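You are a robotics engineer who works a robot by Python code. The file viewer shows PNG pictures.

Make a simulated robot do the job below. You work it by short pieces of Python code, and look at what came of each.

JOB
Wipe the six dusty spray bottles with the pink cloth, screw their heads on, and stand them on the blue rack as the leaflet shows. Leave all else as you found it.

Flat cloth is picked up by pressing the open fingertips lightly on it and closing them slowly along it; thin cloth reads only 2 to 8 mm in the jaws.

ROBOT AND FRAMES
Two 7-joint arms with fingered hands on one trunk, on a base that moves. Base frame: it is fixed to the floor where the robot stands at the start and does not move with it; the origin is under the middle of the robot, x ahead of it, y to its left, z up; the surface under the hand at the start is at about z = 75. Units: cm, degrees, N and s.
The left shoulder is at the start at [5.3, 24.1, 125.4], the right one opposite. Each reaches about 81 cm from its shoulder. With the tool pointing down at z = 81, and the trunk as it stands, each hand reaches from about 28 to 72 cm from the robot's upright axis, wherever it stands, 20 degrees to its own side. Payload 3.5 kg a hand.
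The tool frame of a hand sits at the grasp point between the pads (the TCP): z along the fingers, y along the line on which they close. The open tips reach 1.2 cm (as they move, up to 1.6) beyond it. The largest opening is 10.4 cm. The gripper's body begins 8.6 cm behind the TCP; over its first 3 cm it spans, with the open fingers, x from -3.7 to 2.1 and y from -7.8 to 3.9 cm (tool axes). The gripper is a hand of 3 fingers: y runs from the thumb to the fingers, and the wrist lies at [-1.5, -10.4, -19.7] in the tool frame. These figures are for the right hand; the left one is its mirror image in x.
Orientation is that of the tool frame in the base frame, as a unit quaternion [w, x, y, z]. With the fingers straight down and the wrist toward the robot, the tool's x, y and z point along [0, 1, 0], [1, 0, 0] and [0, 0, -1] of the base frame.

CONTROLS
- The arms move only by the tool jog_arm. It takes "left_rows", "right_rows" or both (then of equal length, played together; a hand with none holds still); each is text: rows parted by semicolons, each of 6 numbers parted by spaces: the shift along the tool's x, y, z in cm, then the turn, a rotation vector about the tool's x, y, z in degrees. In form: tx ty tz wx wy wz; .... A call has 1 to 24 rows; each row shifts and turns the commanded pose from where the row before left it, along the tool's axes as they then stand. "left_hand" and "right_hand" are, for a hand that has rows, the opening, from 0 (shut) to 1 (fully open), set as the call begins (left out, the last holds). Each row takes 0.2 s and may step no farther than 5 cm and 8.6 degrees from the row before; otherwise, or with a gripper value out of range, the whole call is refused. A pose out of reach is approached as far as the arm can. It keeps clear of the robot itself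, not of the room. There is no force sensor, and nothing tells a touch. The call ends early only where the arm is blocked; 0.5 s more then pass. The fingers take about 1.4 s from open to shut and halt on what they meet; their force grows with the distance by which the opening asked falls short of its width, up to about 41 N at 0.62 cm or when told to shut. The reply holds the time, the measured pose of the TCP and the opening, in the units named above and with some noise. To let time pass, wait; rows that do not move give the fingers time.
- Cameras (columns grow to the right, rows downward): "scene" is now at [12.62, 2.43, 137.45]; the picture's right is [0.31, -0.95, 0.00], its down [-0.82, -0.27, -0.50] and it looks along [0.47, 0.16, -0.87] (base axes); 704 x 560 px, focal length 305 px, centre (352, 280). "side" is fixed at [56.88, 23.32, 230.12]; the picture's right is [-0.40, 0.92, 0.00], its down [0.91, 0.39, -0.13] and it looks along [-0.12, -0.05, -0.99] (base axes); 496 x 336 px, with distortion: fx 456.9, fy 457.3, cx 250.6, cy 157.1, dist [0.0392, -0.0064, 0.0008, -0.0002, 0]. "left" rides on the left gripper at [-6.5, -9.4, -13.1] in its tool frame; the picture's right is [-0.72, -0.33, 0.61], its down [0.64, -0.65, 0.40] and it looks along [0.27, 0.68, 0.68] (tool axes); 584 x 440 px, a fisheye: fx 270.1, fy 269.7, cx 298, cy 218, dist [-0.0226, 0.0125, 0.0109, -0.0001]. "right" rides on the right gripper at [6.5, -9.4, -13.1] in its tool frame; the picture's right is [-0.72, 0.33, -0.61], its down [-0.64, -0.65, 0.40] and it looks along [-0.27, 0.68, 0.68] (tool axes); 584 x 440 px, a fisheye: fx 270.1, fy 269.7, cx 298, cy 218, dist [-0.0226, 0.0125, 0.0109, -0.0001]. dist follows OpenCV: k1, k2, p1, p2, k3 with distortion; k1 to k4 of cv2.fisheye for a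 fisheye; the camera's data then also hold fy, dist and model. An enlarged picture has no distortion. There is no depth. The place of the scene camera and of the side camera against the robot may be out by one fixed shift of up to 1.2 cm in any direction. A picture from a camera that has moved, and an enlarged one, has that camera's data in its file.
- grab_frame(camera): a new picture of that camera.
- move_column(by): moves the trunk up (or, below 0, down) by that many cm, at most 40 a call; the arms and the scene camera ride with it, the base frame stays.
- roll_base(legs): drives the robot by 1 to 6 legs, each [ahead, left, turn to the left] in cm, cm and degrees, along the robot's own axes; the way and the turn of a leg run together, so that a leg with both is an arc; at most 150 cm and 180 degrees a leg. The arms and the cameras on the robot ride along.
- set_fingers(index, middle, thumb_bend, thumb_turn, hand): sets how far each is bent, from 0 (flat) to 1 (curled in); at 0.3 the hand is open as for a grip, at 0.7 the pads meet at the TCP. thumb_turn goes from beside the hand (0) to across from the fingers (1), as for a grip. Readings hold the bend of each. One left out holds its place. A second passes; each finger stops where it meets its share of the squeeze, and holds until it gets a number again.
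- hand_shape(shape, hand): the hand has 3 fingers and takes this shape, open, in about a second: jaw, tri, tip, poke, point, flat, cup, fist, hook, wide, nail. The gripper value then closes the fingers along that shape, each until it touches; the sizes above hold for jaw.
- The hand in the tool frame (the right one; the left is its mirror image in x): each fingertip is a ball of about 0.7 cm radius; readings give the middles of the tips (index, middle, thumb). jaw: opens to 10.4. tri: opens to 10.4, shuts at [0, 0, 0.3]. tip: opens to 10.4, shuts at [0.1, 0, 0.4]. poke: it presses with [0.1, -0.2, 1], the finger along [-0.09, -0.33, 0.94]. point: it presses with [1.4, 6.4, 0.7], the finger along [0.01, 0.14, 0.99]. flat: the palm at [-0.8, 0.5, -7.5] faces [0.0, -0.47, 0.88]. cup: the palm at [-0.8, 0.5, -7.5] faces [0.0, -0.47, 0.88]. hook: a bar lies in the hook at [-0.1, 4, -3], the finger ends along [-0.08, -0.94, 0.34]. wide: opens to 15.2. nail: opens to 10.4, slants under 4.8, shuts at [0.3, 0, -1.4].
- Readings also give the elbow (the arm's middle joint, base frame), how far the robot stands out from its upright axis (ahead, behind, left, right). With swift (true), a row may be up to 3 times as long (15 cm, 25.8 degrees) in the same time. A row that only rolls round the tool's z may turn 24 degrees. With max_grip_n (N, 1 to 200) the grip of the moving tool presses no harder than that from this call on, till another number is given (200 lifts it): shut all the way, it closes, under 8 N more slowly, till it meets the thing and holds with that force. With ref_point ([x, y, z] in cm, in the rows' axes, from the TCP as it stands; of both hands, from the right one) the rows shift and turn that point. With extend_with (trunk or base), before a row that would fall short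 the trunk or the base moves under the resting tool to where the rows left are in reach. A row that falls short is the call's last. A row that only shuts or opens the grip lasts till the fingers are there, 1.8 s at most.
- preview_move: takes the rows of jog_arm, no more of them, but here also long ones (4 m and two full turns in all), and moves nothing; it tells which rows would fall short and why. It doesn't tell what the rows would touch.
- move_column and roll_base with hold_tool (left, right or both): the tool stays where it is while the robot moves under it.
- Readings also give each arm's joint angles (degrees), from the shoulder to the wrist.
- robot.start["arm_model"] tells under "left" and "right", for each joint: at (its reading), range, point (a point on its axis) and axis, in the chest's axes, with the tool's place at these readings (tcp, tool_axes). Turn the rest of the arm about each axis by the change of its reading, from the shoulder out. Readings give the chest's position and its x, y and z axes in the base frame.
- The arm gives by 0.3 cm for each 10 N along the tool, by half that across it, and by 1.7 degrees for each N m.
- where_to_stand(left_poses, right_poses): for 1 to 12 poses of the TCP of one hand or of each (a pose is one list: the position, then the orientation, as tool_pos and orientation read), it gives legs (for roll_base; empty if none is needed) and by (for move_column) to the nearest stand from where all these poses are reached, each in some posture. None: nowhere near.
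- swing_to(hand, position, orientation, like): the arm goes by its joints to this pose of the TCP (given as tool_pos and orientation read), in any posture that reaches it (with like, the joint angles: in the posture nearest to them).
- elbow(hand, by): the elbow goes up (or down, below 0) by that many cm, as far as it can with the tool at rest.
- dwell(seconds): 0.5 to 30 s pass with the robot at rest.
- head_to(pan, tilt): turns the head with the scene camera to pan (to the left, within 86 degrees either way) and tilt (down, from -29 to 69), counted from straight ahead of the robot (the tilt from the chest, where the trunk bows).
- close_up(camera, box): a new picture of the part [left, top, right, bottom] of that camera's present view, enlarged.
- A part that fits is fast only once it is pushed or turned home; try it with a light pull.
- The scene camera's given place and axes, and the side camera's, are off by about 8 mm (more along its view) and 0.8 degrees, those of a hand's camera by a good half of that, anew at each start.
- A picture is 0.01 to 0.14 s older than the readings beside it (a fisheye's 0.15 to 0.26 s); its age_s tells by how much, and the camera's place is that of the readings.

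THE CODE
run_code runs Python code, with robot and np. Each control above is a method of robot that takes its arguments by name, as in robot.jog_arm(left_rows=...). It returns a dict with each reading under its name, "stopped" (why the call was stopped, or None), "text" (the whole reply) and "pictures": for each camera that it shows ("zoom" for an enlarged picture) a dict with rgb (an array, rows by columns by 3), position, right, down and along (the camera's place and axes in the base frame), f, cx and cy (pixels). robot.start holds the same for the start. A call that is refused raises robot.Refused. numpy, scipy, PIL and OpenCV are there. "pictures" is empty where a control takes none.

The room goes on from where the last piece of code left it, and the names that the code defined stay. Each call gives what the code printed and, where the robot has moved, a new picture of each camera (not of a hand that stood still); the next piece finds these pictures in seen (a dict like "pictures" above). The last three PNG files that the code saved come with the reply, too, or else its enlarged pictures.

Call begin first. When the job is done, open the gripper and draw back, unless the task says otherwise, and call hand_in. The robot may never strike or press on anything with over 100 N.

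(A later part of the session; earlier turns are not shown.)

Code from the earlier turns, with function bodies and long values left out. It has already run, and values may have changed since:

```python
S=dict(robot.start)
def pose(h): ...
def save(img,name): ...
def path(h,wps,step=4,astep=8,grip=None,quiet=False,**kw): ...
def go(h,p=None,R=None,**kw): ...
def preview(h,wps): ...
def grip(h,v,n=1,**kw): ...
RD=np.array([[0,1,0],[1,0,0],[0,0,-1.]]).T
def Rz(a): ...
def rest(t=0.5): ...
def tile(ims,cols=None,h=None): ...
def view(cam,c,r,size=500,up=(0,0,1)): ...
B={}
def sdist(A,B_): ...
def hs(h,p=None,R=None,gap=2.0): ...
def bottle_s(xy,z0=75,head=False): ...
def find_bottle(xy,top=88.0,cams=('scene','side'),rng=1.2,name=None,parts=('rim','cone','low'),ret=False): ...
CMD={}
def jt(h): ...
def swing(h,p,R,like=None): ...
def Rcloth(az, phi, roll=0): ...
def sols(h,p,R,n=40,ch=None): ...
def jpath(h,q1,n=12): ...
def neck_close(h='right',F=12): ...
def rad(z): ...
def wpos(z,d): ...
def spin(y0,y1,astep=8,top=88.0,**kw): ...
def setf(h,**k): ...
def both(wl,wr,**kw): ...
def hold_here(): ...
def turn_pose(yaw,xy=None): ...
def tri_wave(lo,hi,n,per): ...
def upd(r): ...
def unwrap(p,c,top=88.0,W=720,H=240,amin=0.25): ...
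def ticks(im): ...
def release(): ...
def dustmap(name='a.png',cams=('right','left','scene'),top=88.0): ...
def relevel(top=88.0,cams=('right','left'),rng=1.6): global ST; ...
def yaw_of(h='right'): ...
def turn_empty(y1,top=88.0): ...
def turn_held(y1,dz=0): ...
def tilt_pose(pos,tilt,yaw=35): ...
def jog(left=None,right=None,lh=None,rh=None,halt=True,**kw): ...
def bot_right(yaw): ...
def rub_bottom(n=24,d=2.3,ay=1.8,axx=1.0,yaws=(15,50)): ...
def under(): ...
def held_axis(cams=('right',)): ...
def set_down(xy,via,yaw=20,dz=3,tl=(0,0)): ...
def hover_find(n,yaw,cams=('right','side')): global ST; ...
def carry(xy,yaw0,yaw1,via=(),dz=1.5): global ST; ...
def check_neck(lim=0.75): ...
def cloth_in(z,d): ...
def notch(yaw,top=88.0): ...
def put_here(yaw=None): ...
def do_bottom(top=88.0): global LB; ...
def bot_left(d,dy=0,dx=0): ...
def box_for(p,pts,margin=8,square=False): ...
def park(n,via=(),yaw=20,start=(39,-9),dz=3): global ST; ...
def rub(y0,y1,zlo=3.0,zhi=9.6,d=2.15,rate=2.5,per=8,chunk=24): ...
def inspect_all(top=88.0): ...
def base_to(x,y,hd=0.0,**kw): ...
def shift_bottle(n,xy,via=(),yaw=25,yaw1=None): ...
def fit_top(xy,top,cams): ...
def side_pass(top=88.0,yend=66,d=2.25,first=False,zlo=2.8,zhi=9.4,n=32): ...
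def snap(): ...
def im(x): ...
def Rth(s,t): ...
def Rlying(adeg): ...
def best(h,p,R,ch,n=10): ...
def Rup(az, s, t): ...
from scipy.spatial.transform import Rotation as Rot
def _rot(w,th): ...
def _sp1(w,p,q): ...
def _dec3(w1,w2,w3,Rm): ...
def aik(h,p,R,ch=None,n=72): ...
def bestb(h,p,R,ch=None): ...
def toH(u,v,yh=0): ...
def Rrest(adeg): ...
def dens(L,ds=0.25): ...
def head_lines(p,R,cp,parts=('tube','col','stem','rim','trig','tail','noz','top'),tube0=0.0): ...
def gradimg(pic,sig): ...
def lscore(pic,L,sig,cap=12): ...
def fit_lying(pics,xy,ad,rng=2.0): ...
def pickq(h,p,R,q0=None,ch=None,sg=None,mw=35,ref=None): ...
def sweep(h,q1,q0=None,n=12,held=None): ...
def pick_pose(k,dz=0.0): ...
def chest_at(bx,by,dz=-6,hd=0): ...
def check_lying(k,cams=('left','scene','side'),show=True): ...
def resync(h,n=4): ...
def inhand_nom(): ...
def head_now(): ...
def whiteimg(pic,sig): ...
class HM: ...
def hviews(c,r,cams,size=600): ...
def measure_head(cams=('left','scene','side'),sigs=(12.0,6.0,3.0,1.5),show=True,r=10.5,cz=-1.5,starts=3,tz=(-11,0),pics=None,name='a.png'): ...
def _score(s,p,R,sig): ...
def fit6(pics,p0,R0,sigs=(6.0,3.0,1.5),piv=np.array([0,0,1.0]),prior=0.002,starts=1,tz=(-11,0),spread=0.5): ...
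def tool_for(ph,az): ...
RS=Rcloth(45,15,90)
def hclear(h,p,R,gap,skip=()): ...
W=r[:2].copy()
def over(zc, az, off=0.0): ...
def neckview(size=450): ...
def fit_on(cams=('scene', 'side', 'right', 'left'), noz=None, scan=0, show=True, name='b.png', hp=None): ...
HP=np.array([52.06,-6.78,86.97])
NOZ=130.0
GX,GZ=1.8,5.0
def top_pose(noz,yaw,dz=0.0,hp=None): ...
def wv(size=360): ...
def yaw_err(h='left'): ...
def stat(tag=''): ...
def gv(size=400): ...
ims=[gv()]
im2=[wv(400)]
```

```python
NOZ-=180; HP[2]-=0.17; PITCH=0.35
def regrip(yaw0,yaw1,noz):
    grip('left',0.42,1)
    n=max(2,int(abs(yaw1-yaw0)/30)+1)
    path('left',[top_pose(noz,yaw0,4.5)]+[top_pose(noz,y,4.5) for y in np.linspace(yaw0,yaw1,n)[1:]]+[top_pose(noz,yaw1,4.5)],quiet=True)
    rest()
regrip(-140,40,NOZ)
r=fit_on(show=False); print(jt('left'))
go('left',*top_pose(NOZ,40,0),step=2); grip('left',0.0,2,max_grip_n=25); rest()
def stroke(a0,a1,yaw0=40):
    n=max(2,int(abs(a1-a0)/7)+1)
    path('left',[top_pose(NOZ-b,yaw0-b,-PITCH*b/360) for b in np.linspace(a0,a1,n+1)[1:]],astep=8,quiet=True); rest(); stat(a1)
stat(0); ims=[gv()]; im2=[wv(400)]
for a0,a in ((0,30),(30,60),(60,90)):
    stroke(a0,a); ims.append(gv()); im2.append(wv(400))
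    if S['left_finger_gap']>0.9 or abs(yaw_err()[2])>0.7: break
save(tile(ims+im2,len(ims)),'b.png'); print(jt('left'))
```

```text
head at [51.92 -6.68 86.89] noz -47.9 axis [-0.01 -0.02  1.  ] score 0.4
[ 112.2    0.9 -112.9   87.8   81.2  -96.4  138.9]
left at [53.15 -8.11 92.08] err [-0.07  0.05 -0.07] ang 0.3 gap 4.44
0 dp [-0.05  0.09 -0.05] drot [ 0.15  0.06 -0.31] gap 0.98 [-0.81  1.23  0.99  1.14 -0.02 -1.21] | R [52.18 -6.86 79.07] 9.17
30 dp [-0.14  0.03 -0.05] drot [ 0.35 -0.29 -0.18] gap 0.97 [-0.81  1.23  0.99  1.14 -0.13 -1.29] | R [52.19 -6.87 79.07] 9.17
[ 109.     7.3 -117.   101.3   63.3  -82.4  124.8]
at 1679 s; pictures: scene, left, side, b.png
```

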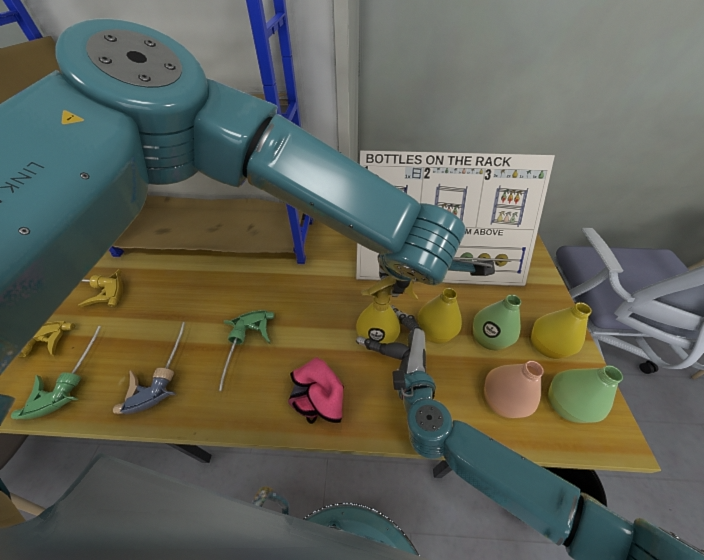

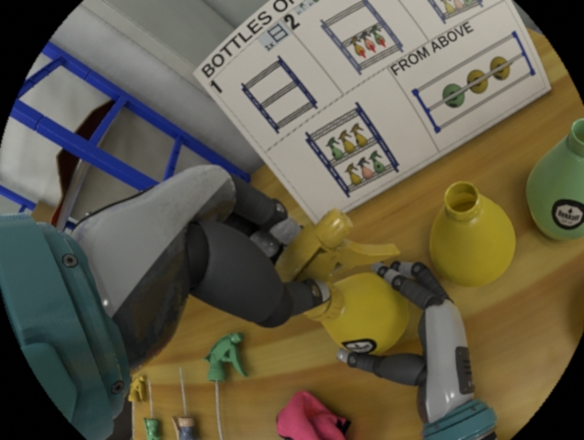

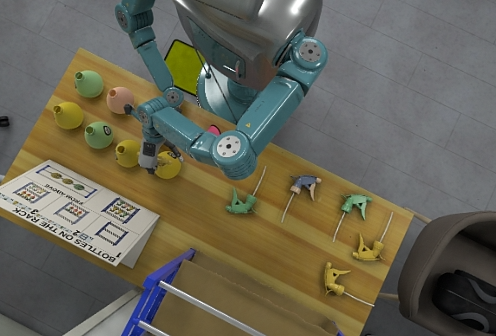

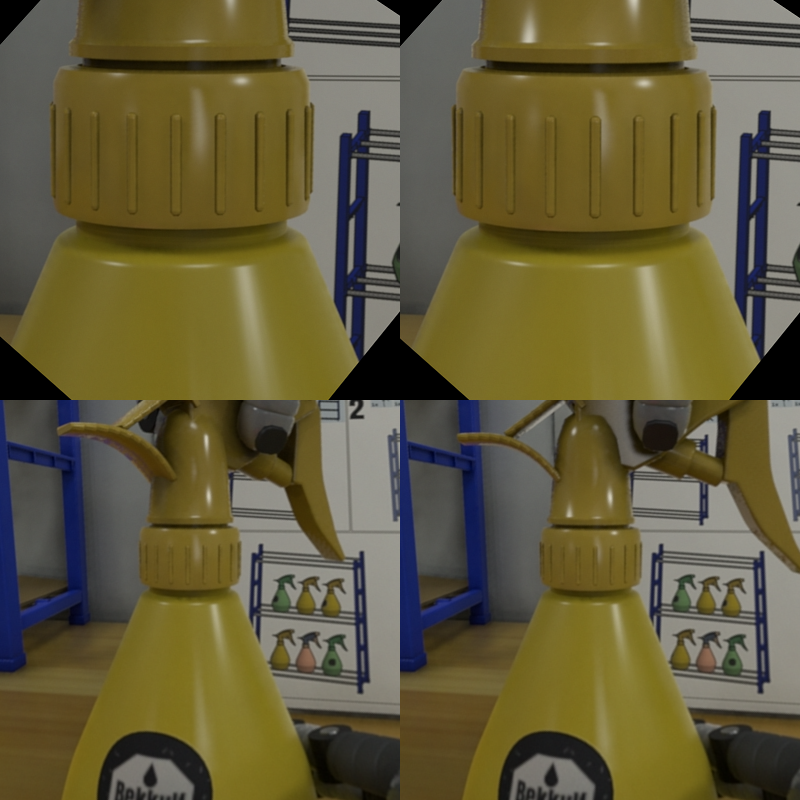

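```python
g0=S['left_finger_gap']; ims=[]; im2=[]
for a0,a in ((30,60),(60,85),(85,110),(110,135),(135,160)):
    stroke(a0,a); ims.append(gv(360)); im2.append(wv(360)); A_done=a
    if S['left_finger_gap']>g0+0.15 or abs(yaw_err()[2])>0.7: break
save(tile(ims+im2,len(ims)),'b.png'); print(jt('left'))
```

```text
60 dp [-0.1   0.   -0.06] drot [-0.03 -0.16 -0.11] gap 0.94 [-0.81  1.23  1.06  1.08 -0.22 -1.29] | R [52.15 -6.75 79.12] 9.17
85 dp [-0.13  0.   -0.1 ] drot [ 0.09 -0.21 -0.33] gap 0.94 [-0.81  1.23  1.06  1.08 -0.22 -1.29] | R [52.17 -6.76 79.12] 9.16
110 dp [-0.07  0.12 -0.03] drot [ 0.15 -0.21 -0.08] gap 0.94 [-0.81  1.23  1.06  1.08 -0.22 -1.29] | R [52.16 -6.72 79.12] 9.13
135 dp [-0.12 -0.05 -0.14] drot [ 0.22 -0.12 -0.16] gap 0.93 [-0.74  1.12  1.06  1.06  0.   -1.28] | R [52.28 -6.85 79.12] 9.09
160 dp [-0.2  -0.04 -0.11] drot [-0.22  0.06 -0.02] gap 0.94 [-0.37  1.17  1.06  1.06 -0.08 -1.24] | R [52.31 -6.84 79.1 ] 9.09
[  96.6   29.6 -102.9   86.6  123.1  -54.5  -62.3]
at 1688 s; pictures: scene, left, side, b.png
```

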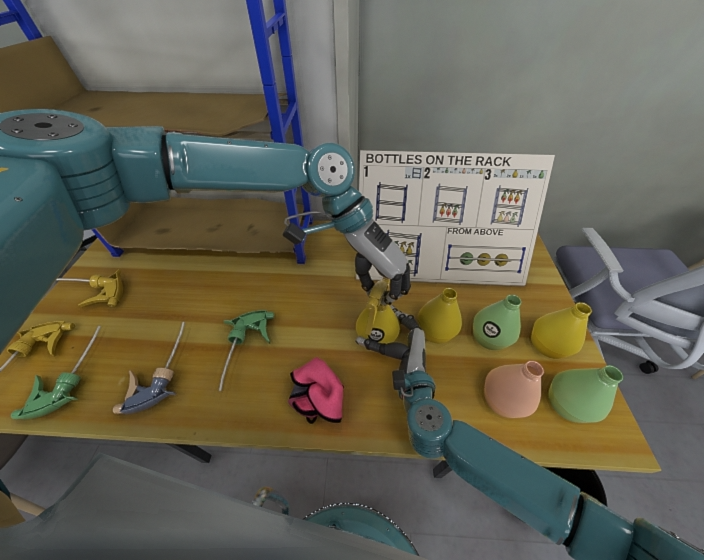

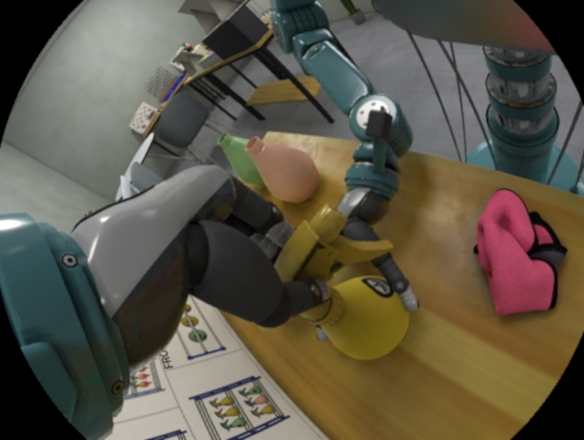

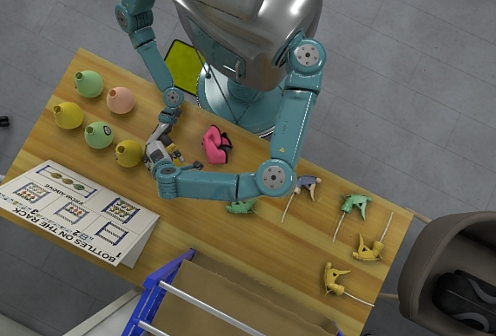

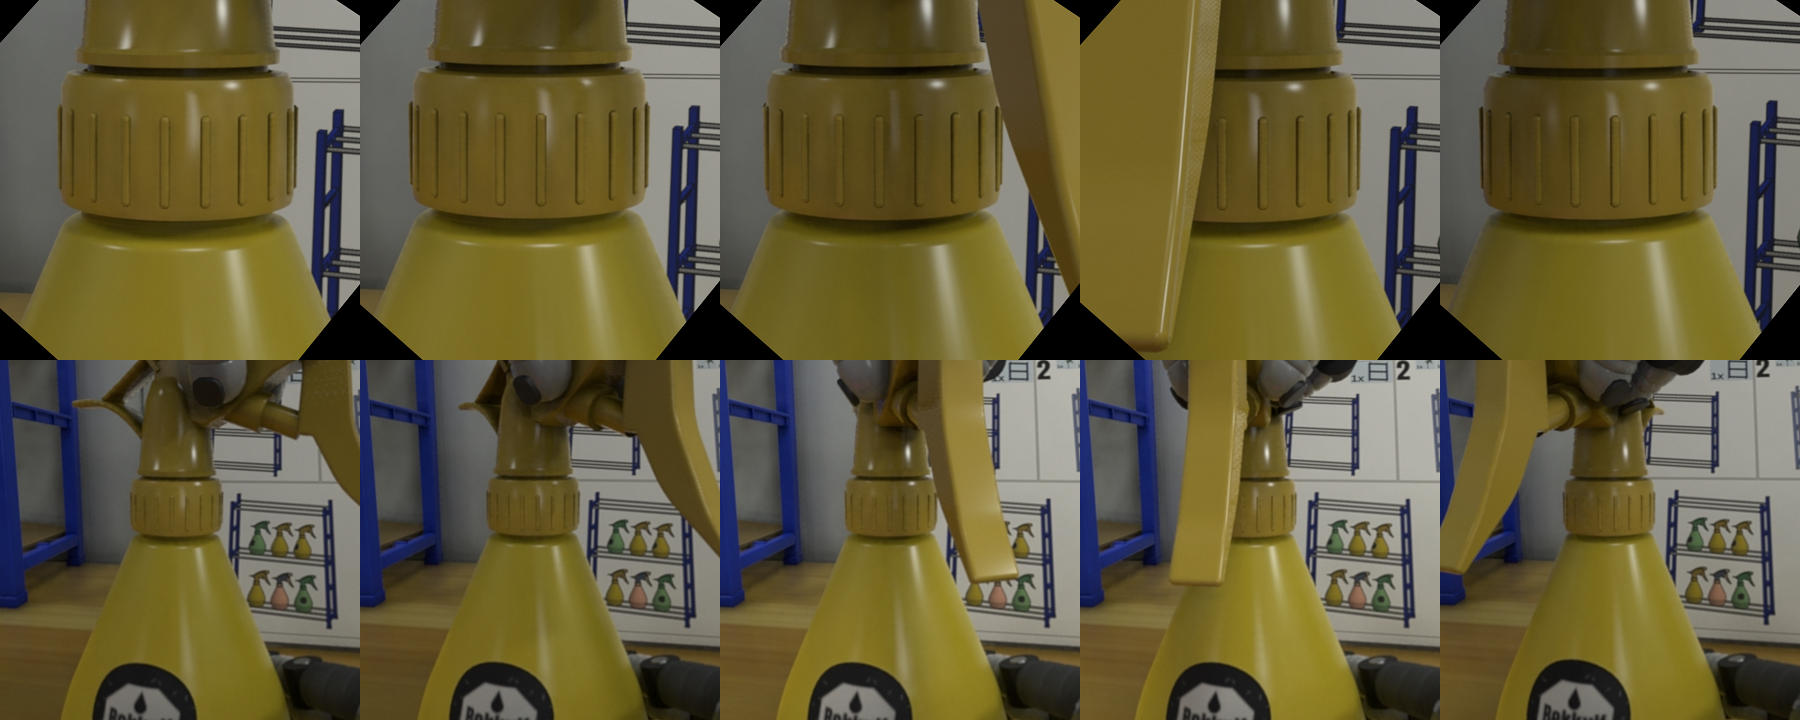

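```python
def lv(size=360): return view('right',(52.1,-6.8,83.5),6.5,size=size)['rgb']
ims=[gv(360)]; im2=[lv()]
for a0,a in ((160,168),(168,176),(176,184),(184,192)):
    stroke(a0,a); ims.append(gv(360)); im2.append(lv()); A_done=a
    if S['left_finger_gap']>g0+0.15 or abs(yaw_err()[2])>0.7: break
save(tile(ims+im2,len(ims)),'b.png'); print(jt('left'))
```

```text
168 dp [-0.25  0.02 -0.1 ] drot [-0.18  0.18 -0.17] gap 1.01 [-0.26  1.32  1.14  1.1  -0.02 -1.28] | R [52.32 -6.84 79.09] 9.09
176 dp [-0.24 -0.16 -0.05] drot [ 0.24  0.27 -0.05] gap 0.98 [-0.26  1.32  1.14  1.1  -0.08 -1.25] | R [52.34 -6.85 79.06] 9.09
184 dp [-0.22  0.14 -0.06] drot [0.21 0.15 0.1 ] gap 0.9 [-0.43  1.12  1.06  1.11  0.18 -1.31] | R [52.3  -6.89 79.08] 9.13
192 dp [-0.11  0.17 -0.09] drot [ 0.06  0.1  -0.16] gap 0.9 [-0.43  1.12  1.06  1.11  0.18 -1.31] | R [52.26 -6.83 79.07] 9.13
[ 92.9  18.6 -97.9  66.2 127.2 -81.3 -95.5]
at 1693 s; pictures: scene, left, side, b.png
```

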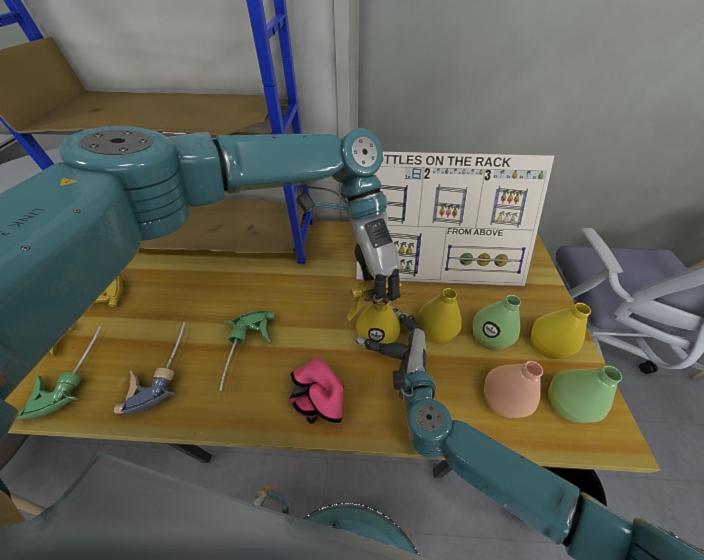

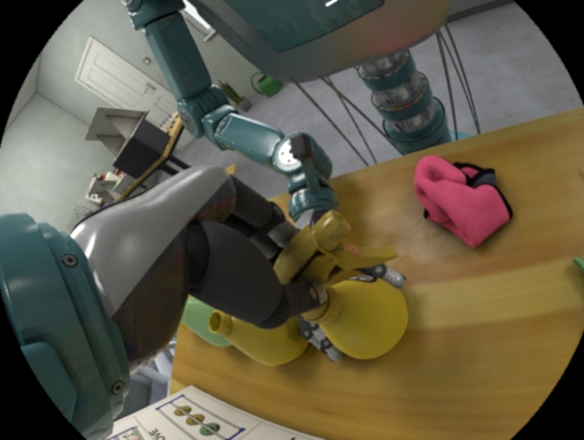

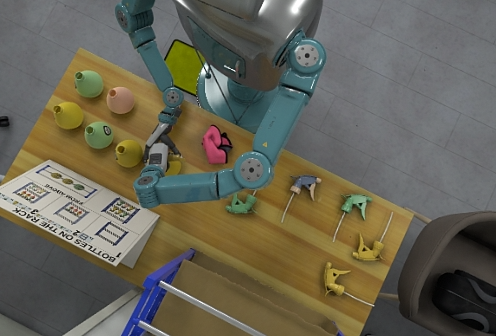

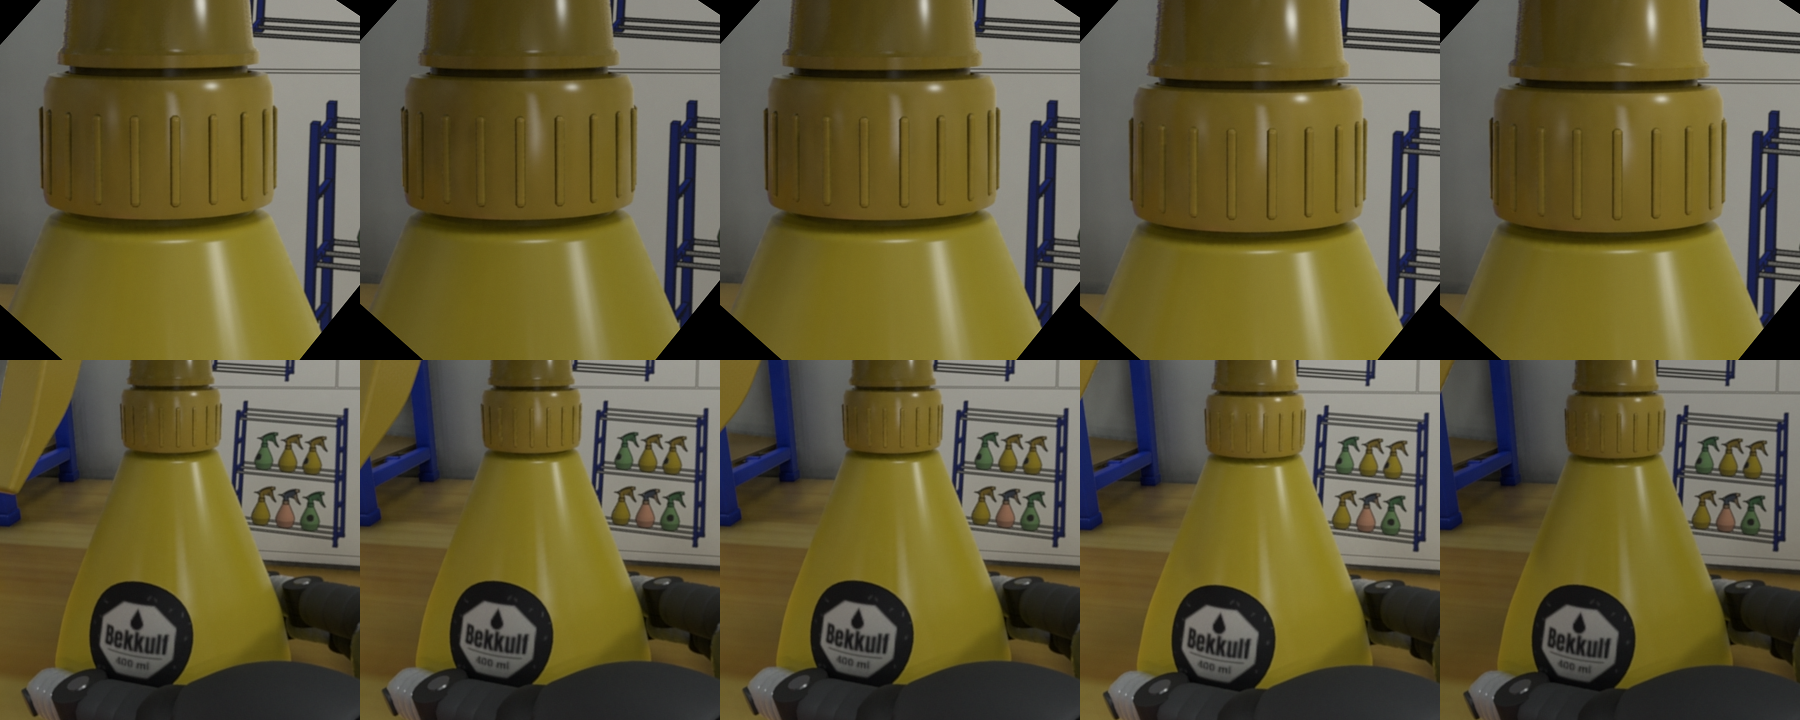

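```python
NOZ=NOZ-192+360; HP[2]-=PITCH*192/360
regrip(40-192,28,NOZ)
r=fit_on(show=False,scan=9); print(jt('left'),HP)
NOZ=round(r[1]); Y0=NOZ-90
go('left',*top_pose(NOZ,Y0,0),step=2); grip('left',0.0,2,max_grip_n=25); rest()
stat(0); g0=S['left_finger_gap']; ims=[gv(300)]; im2=[lv(300)]
for a0,a in ((0,15),(15,30),(30,45),(45,60),(60,75)):
    stroke(a0,a,Y0); ims.append(gv(300)); im2.append(lv(300)); A_done=a
    if S['left_finger_gap']>g0+0.2 or abs(yaw_err()[2])>0.7: break
save(tile(ims+im2,len(ims)),'b.png'); print(jt('left'))
```

```text
head at [52.02 -6.67 86.68] noz 118.0 axis [ 0.02 -0.01  1.  ] score 0.41
[ 109.3   10.4 -109.7  103.9   71.3  -96.8  135.9] [52.06 -6.78 86.61]
left at [51.12 -5.11 91.77] err [-0.09  0.08 -0.19] ang 0.4 gap 4.4
0 dp [-0.07  0.11 -0.22] drot [ 0.04 -0.16 -0.1 ] gap 0.92 [-0.81  1.02  1.01  1.17 -0.06 -1.25] | R [52.22 -6.88 79.18] 9.15
15 dp [-0.03  0.27 -0.15] drot [ 0.27 -0.21 -0.09] gap 0.88 [-0.81  1.02  1.01  1.17 -0.11 -1.33] | R [52.22 -6.86 79.18] 9.15
30 dp [-0.07  0.03 -0.08] drot [-0.09 -0.24 -0.27] gap 0.86 [-0.67  1.04  1.01  1.1  -0.11 -1.33] | R [52.21 -6.86 79.19] 9.16
45 dp [-0.03  0.08 -0.06] drot [ 0.04 -0.25 -0.25] gap 0.81 [-0.67  1.04  1.01  1.1  -0.18 -1.42] | R [52.25 -6.89 79.18] 9.14
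60 dp [-0.05  0.06  0.03] drot [ 0.07 -0.36  0.05] gap 0.81 [-0.7   1.06  1.01  1.1  -0.18 -1.42] | R [52.24 -6.88 79.18] 9.13
75 dp [-0.01 -0.03 -0.07] drot [ 0.08 -0.21 -0.29] gap 0.86 [-0.62  0.98  1.01  1.1  -0.09 -1.4 ] | R [52.25 -6.88 79.18] 9.13
[ 113.3   28.5 -125.   111.    52.2  -39.8   72.9]
at 1713 s; pictures: scene, left, side, b.png
```

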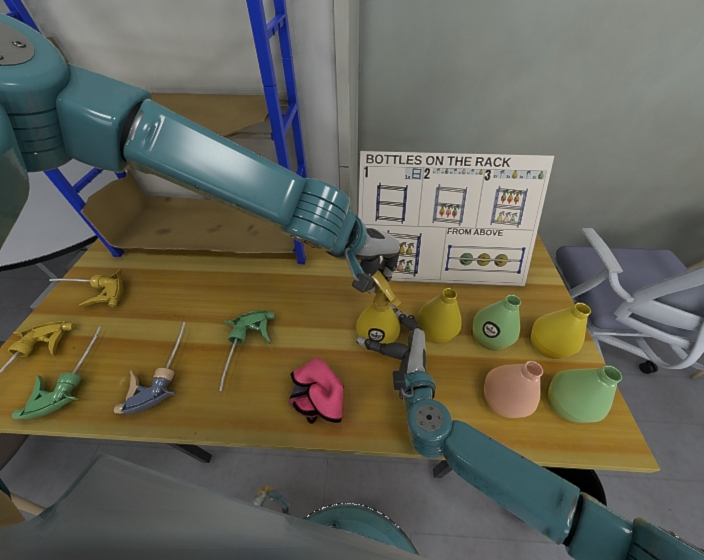

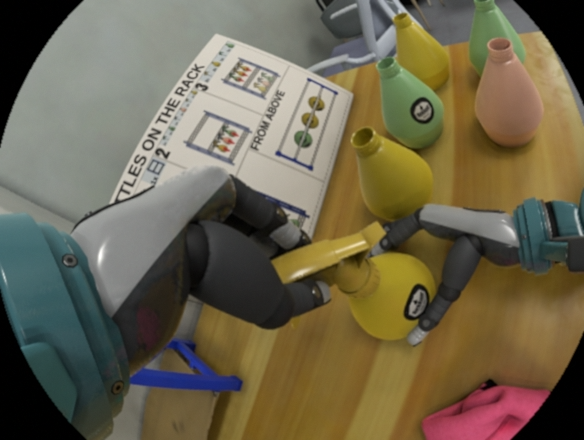

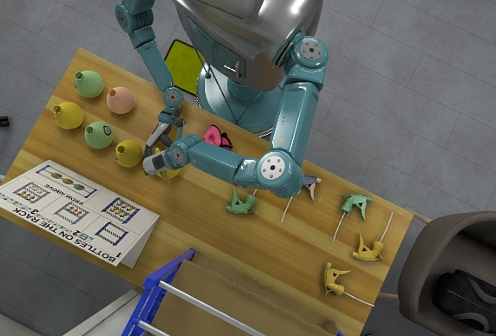

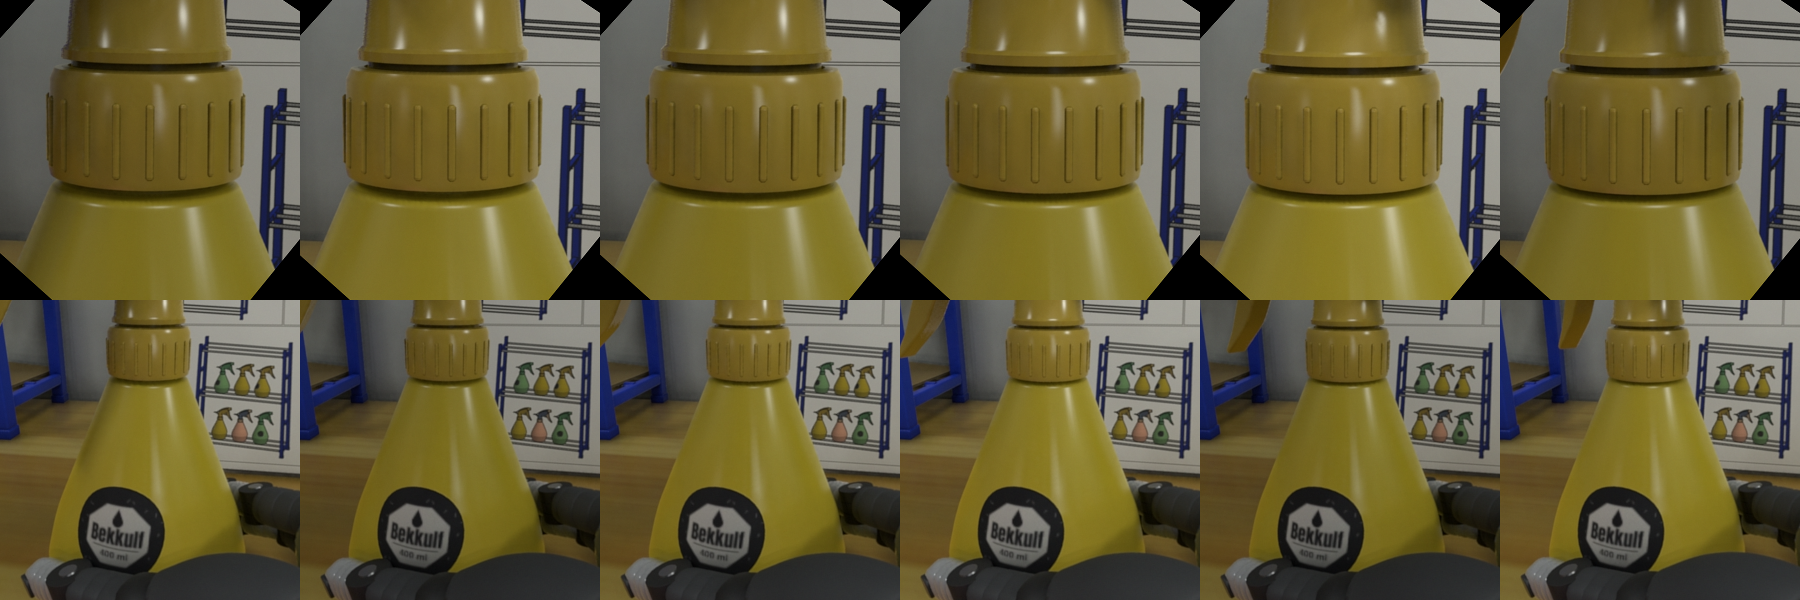

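```python
ims=[]; im2=[]
for a0,a in ((75,95),(95,112),(112,128),(128,144),(144,160),(160,176)):
    stroke(a0,a,Y0); ims.append(gv(300)); im2.append(lv(300)); A_done=a
    if S['left_finger_gap']>g0+0.2 or abs(yaw_err()[2])>0.7: break
save(tile(ims+im2,len(ims)),'b.png'); print(jt('left'))
```

```text
95 dp [-0.26  0.11 -0.14] drot [ 0.02 -0.11 -0.04] gap 0.87 [-0.63  1.12  1.01  1.1  -0.09 -1.4 ] | R [52.22 -6.84 79.05] 9.09
112 dp [-0.22  0.08 -0.03] drot [-0.23 -0.01 -0.38] gap 0.84 [-0.45  1.05  1.09  1.01 -0.19 -1.5 ] | R [52.11 -6.89 79.2 ] 9.12
128 dp [-0.15 -0.07 -0.04] drot [-0.24 -0.09  0.13] gap 0.8 [-0.45  1.05  1.14  0.89 -0.23 -1.45] | R [52.11 -6.95 79.22] 9.16
144 dp [-0.25 -0.07 -0.02] drot [-0.11  0.03  0.57] gap 0.85 [-0.46  1.22  1.03  0.88 -0.23 -1.45] | R [52.21 -7.04 79.23] 9.15
160 dp [-0.07 -0.1   0.03] drot [-0.3  -0.13  0.67] gap 0.83 [-0.46  1.22  1.06  0.59 -0.58 -1.38] | R [52.24 -7.2  79.26] 9.26
176 dp [ 0.07 -0.03  0.19] drot [ 0.1  -0.06  1.28] gap 0.87 [-0.46  1.22  1.    0.33 -1.14 -1.46] | R [52.12 -7.02 79.15] 9.31
[ 91.   12.  -94.4  54.8 125.2 -82.2 -93.8]
at 1723 s; pictures: scene, left, side, b.png
```

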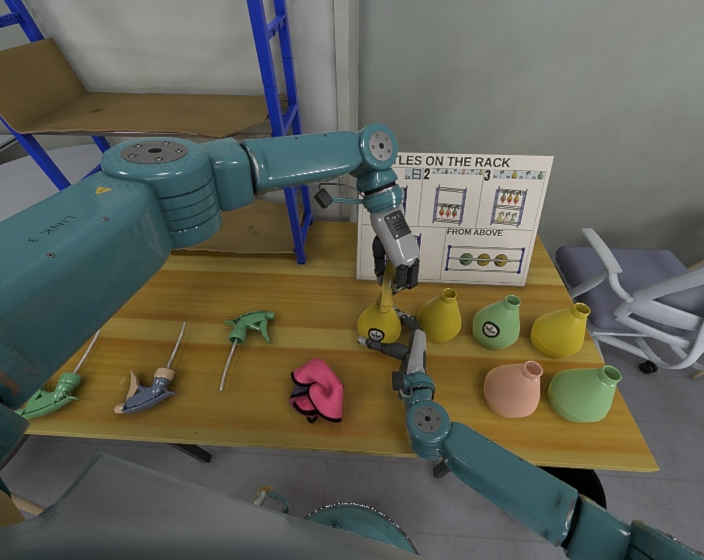

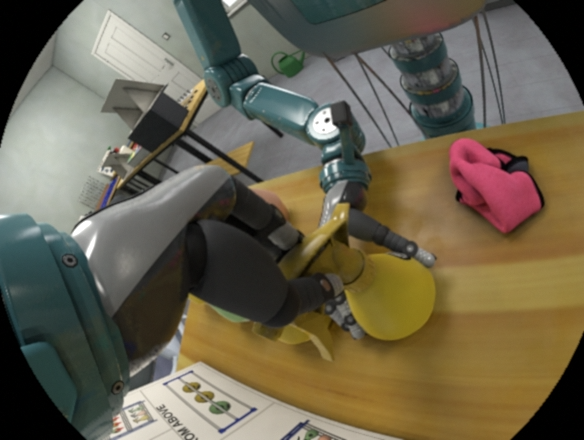

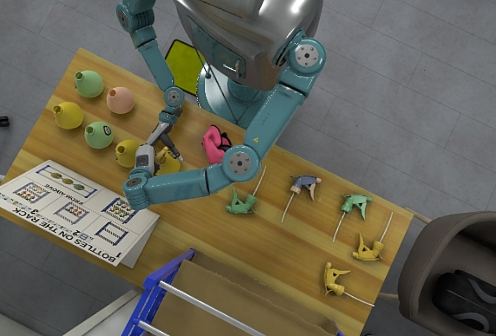

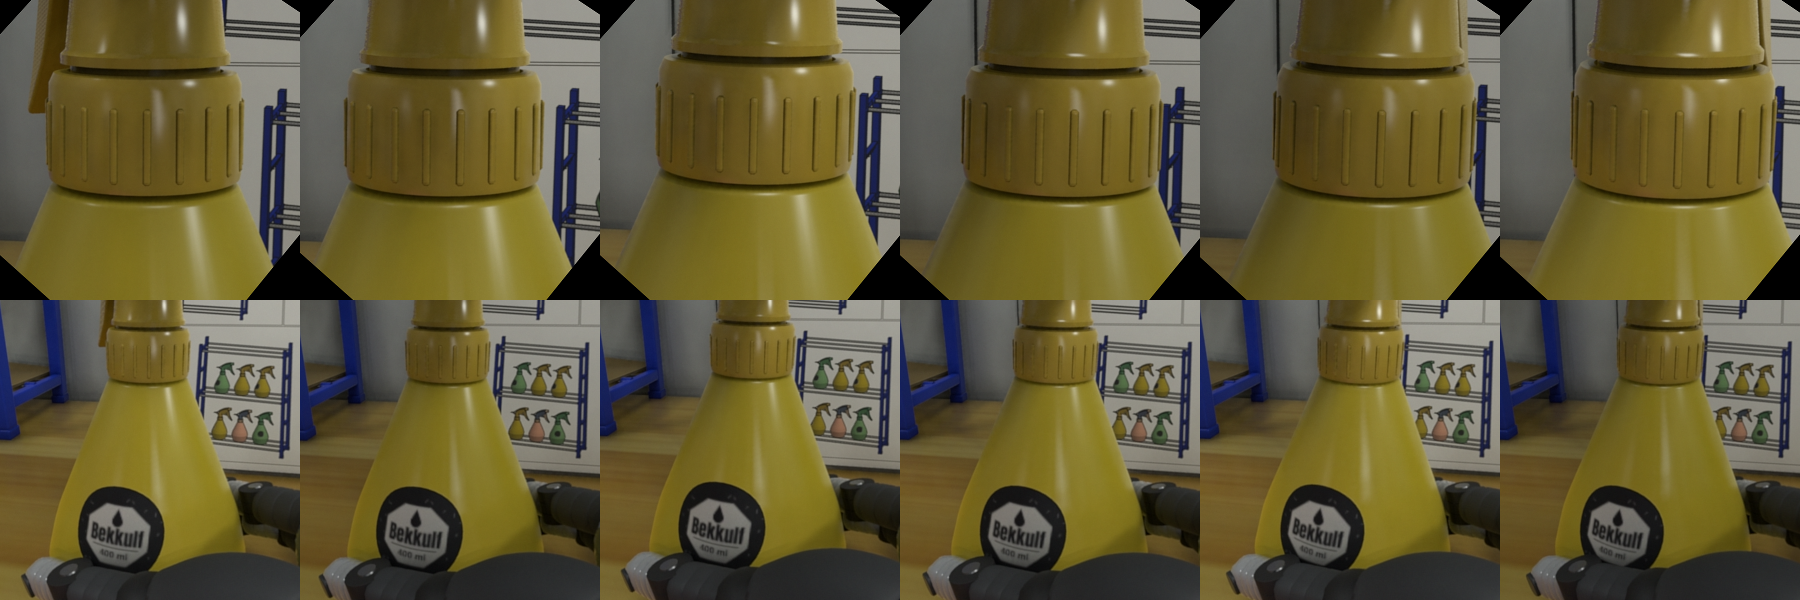

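```python
grip('left',0.7,1); rest()
pl,Rl=CMD['left']; go('left',pl+[0,0,5.5],Rl,step=2); rest()
HP=np.array([52.1,-6.85,86.5])
r=fit_on(noz=NOZ-130,scan=30,name='a.png')
print(S['right_finger_gap'],S['right_fingertips'],pose('right')[0])
save(tile([gv(500),lv(500)],2),'b.png')
```

```text
left at [52.91 -8.24 97.12] err [-0.1   0.07 -0.17] ang 0.2 gap 7.27
head at [52.09 -6.62 86.65] noz -4.0 axis [-0.06 -0.    1.  ] score 0.43
9.22 [[0.66, 4.87, 0.63], [-1.13, 4.57, 0.49], [0.01, -5.2, 0.37]] [52.32 -6.73 79.13]
at 1727 s; pictures: scene, left, side, a.png, b.png
```

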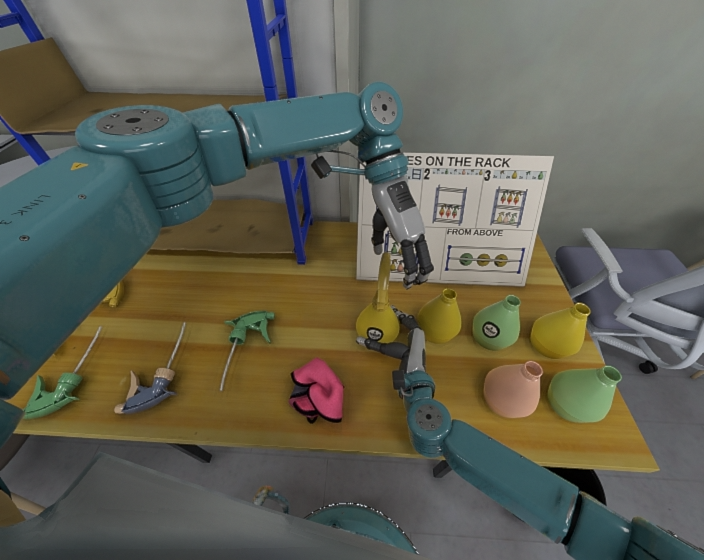

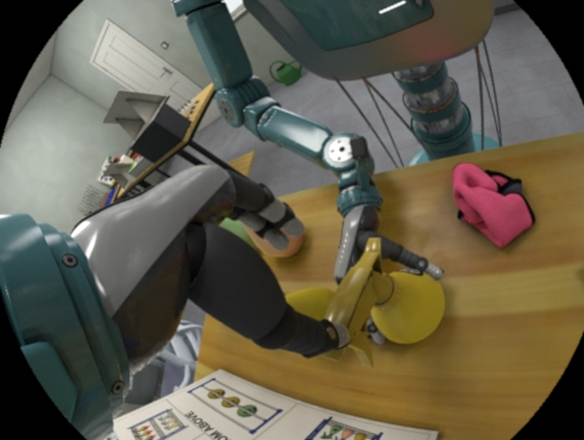

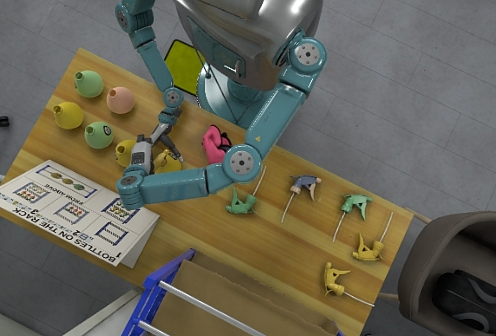

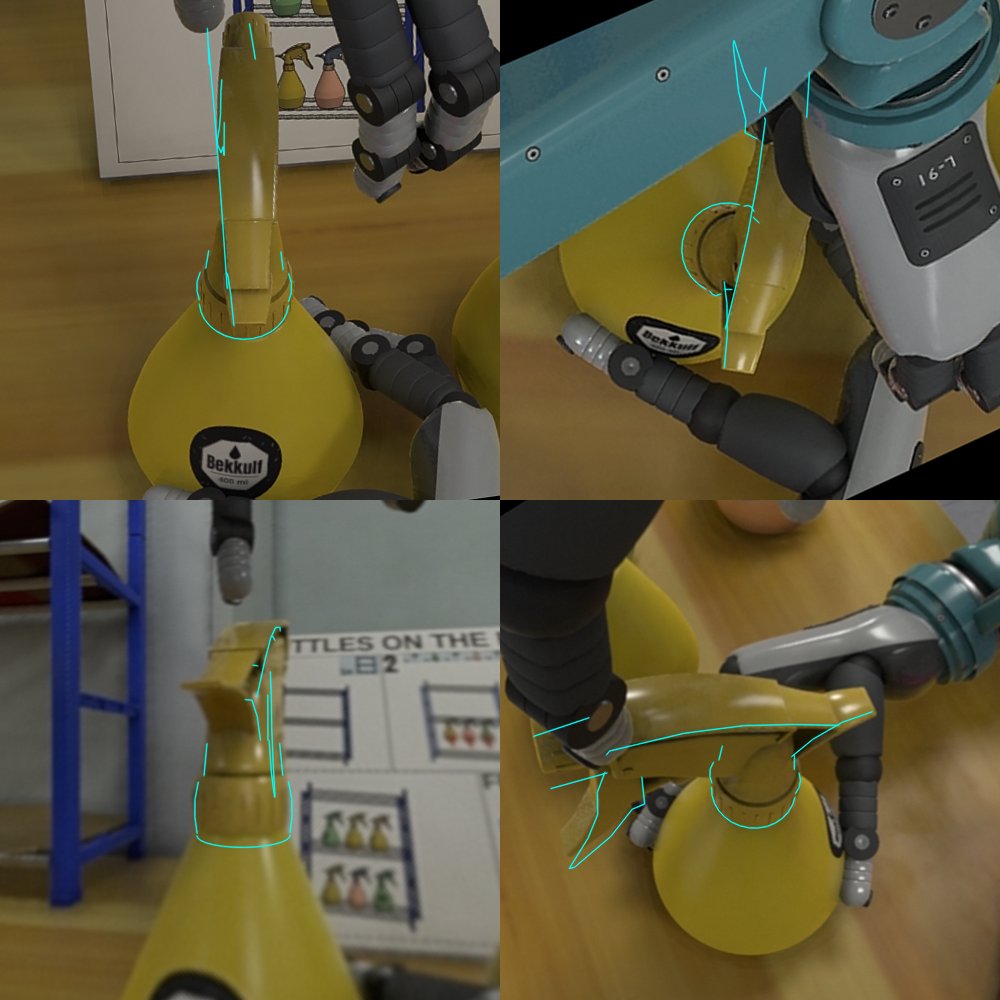

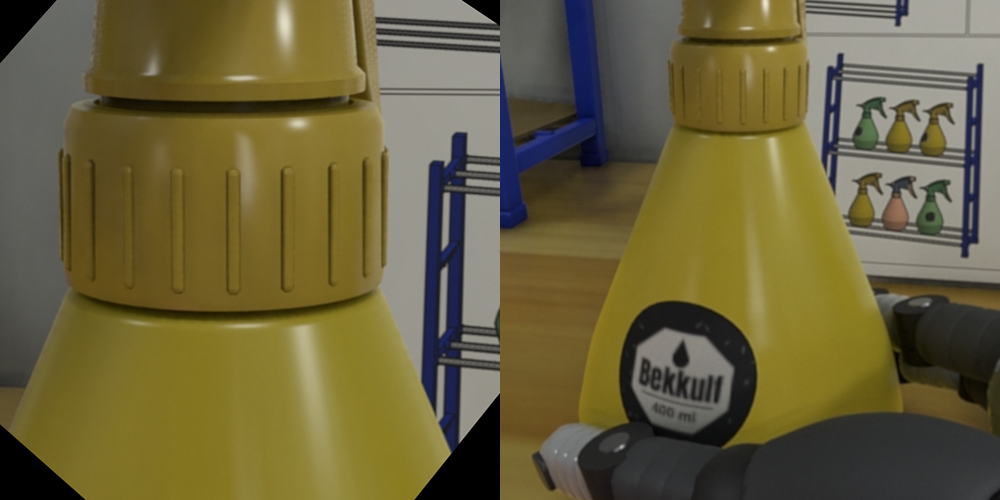

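```python
grip('right',1.0,1); rest()
pl,Rl=CMD['left']; go('left',pl+[0,0,2],Rz(-96)@RD,quiet=True); rest()
print(find_bottle(W,88.0,cams=('scene','left','right'),parts=('cone','low')))
r=fit_on(noz=-6,scan=9,name='a.png'); print(S['right_finger_gap'],S['right_fingertips'])
```

```text
[52.5  -6.65 88.  ]
head at [52.26 -6.64 86.62] noz -9.3 axis [-0.    0.01  1.  ] score 0.45
9.98 [[0.59, 5.74, 0.29], [-1.02, 5.97, 0.4], [0.06, -5.86, 0.11]]
at 1732 s; pictures: scene, right, left, side, a.png
```

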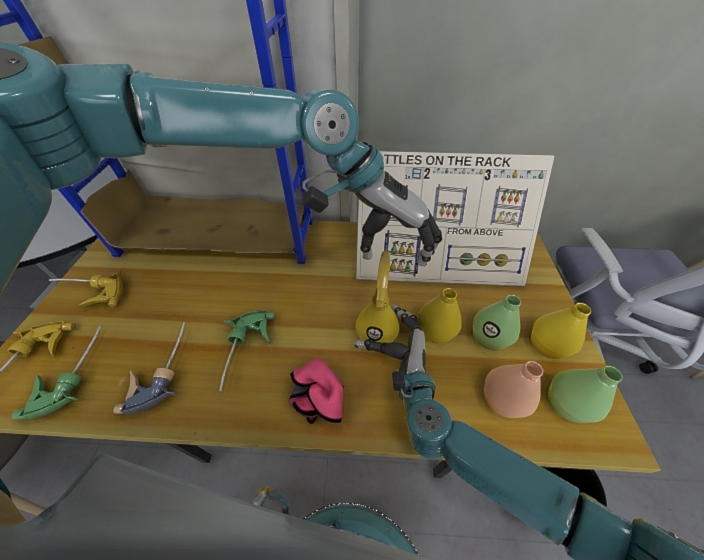

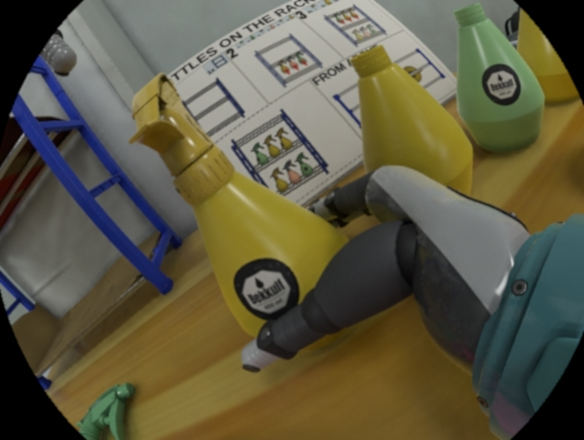

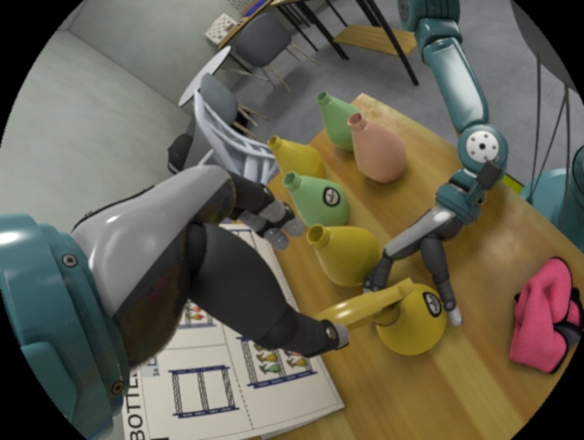

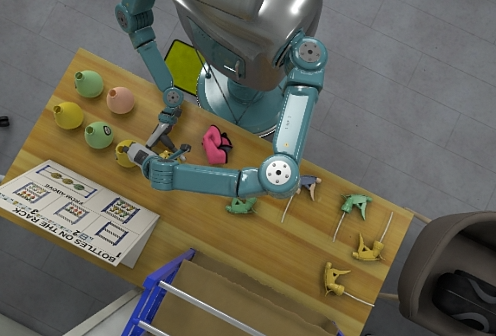

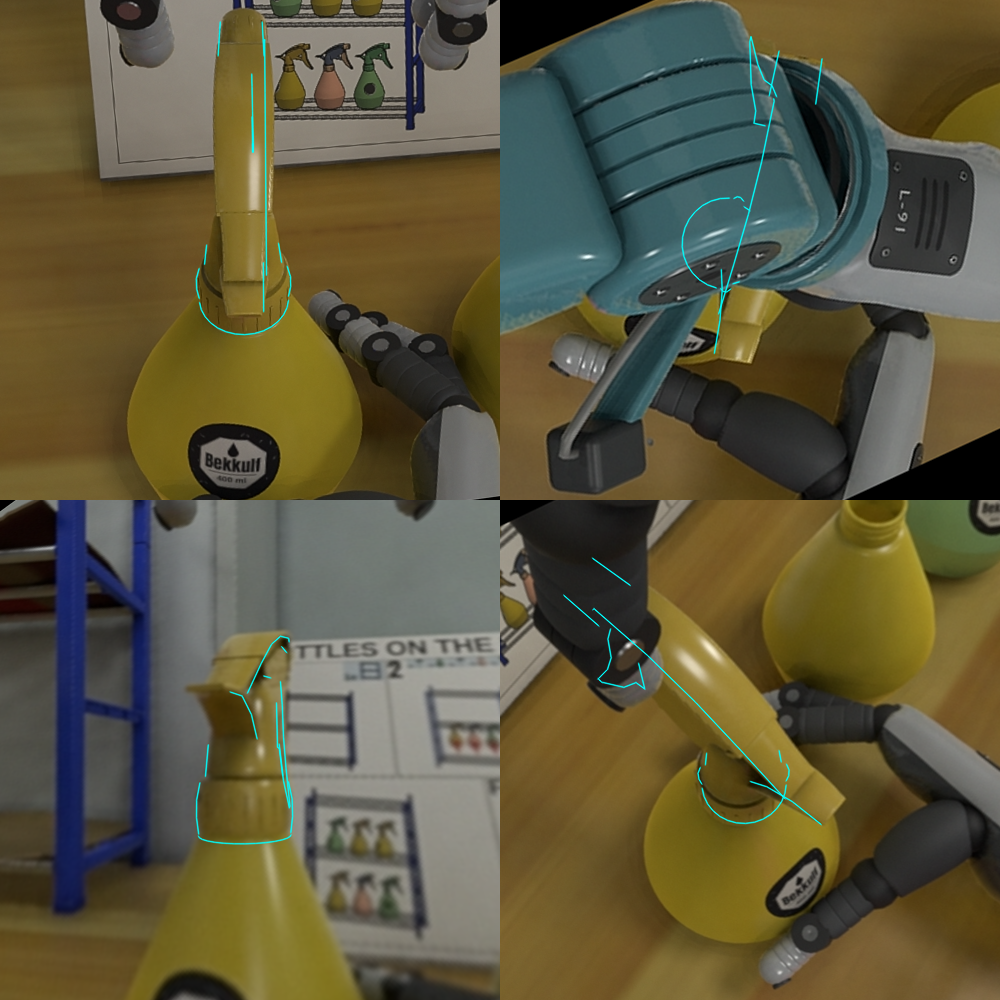

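```python
print(bottle_s((0,0))[:3] if not isinstance(bottle_s((0,0)),tuple) else [np.shape(x) for x in bottle_s((0,0))], type(hs('right')))
HSPH=np.array([(0,0.9,1.75),(0,2.7,1.4),(0,4.3,1.3),(-1.7,4.4,1.0),(-3,4.3,0.8),(1.6,5.2,1.6),(3.3,6.2,1.7),(5.6,7.1,1.1),(4.9,4.5,1.0),(5.3,2.8,0.9),(6.1,1.5,0.8),(6.9,0.4,0.6),(3,3.5,0.7)])
def head_s(p,R): return np.column_stack([np.column_stack([HSPH[:,0],0*HSPH[:,0],HSPH[:,1]])@R.T+p,HSPH[:,2]])
DONE={}
def obst(skip=()):
    o={}
    for n in B:
        if n in skip: continue
        A_=np.array(bottle_s(B[n][:2]))
        if n in DONE: A_=np.vstack([A_,head_s(np.array([*B[n][:2],86.5]),Rz(DONE[n]))])
        o[n]=A_
    return o
def pclear(h,wps,gap,skip=(),n=6):
    O_=obst(skip); out={k:99 for k in O_}; p0,R0=CMD[h]
    for p1,R1 in wps:
        p1=np.array(p1,float); rv=Rot.from_matrix(R0.T@R1).as_rotvec()
        for t in np.linspace(0,1,n+1)[1:]:
            A_=hs(h,p0+(p1-p0)*t,R0@Rot.from_rotvec(rv*t).as_matrix(),gap)
            for k in O_: out[k]=min(out[k],round(float(sdist(A_,O_[k])),1))
        p0,R0=p1,R1
    return {k:v for k,v in out.items() if v<8}
B['Y3']=np.array([52.4,-6.65]); DONE['Y3']=-9.0
out_wps=[((51.6,-7.2,83),RS),((47.5,-9.5,88),RS),((47,-11,97),RS)]
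print(pclear('right',out_wps,10.4),preview('right',out_wps))
```

```text
[[ 0.   0.  78.6  4.6]
 [ 0.   0.  81.5  3.4]
 [ 0.   0.  83.7  2.5]] <class 'numpy.ndarray'>
{'Y2': 1.1, 'Y3': 0.6} every row is in reach
right fingertips at the last pose, as now bent (base frame): [[51.3, -14.9, 97.5], [51.2, -15.2, 95.9], [42.9, -6.9, 97.0]]
at 1732 s; pictures: scene, side
```

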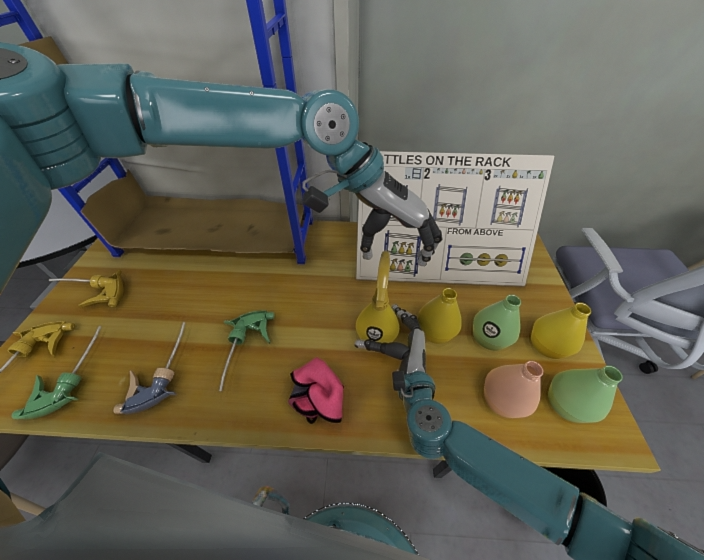

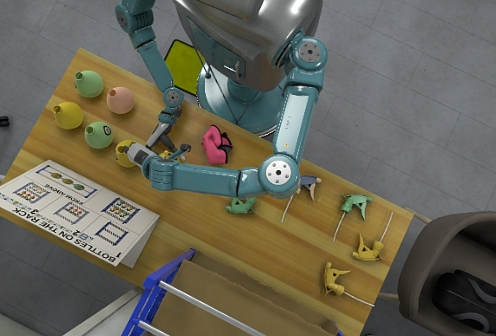

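```python
path('right',[((51.6,-7.2,83),RS),((46.5,-10,86),RS)],step=2)
HP=np.array([52.4,-6.65,86.5]); NOZ=-9.0
go('left',*top_pose(NOZ,-99,5),grip=0.42,quiet=True); go('left',*top_pose(NOZ,-99,0),step=2)
grip('left',0.0,2,max_grip_n=25); rest(); stat('grip')
go('left',*top_pose(NOZ,-99,2.0),step=1); rest(); stat('lift')
vs=hviews((52.4,-6.6,85),13,('scene','right'),size=600)
save(tile([v['rgb'] for v in vs]),'a.png')
```

```text
right at [ 46.57 -10.07  85.91] err [ 0.07 -0.07 -0.09] ang 0.3 gap 9.98
left at [54.04 -6.84 91.62] err [-0.14  0.09 -0.23] ang 0.3 gap 4.34
grip dp [-0.13  0.08 -0.23] drot [ 0.1  -0.24  0.05] gap 0.96 [-0.4   1.27  1.03  1.18 -0.15 -1.28] | R [ 46.58 -10.02  85.9 ] 9.98
left at [54.01 -6.96 93.61] err [-0.17 -0.03 -0.24] ang 0.3 gap 0.96
lift dp [-0.15 -0.05 -0.24] drot [ 0.1  -0.24  0.05] gap 0.96 [-0.4   1.27  1.03  1.18 -0.15 -1.28] | R [ 46.58 -10.02  85.9 ] 9.98
at 1739 s; pictures: scene, right, left, side, a.png
```

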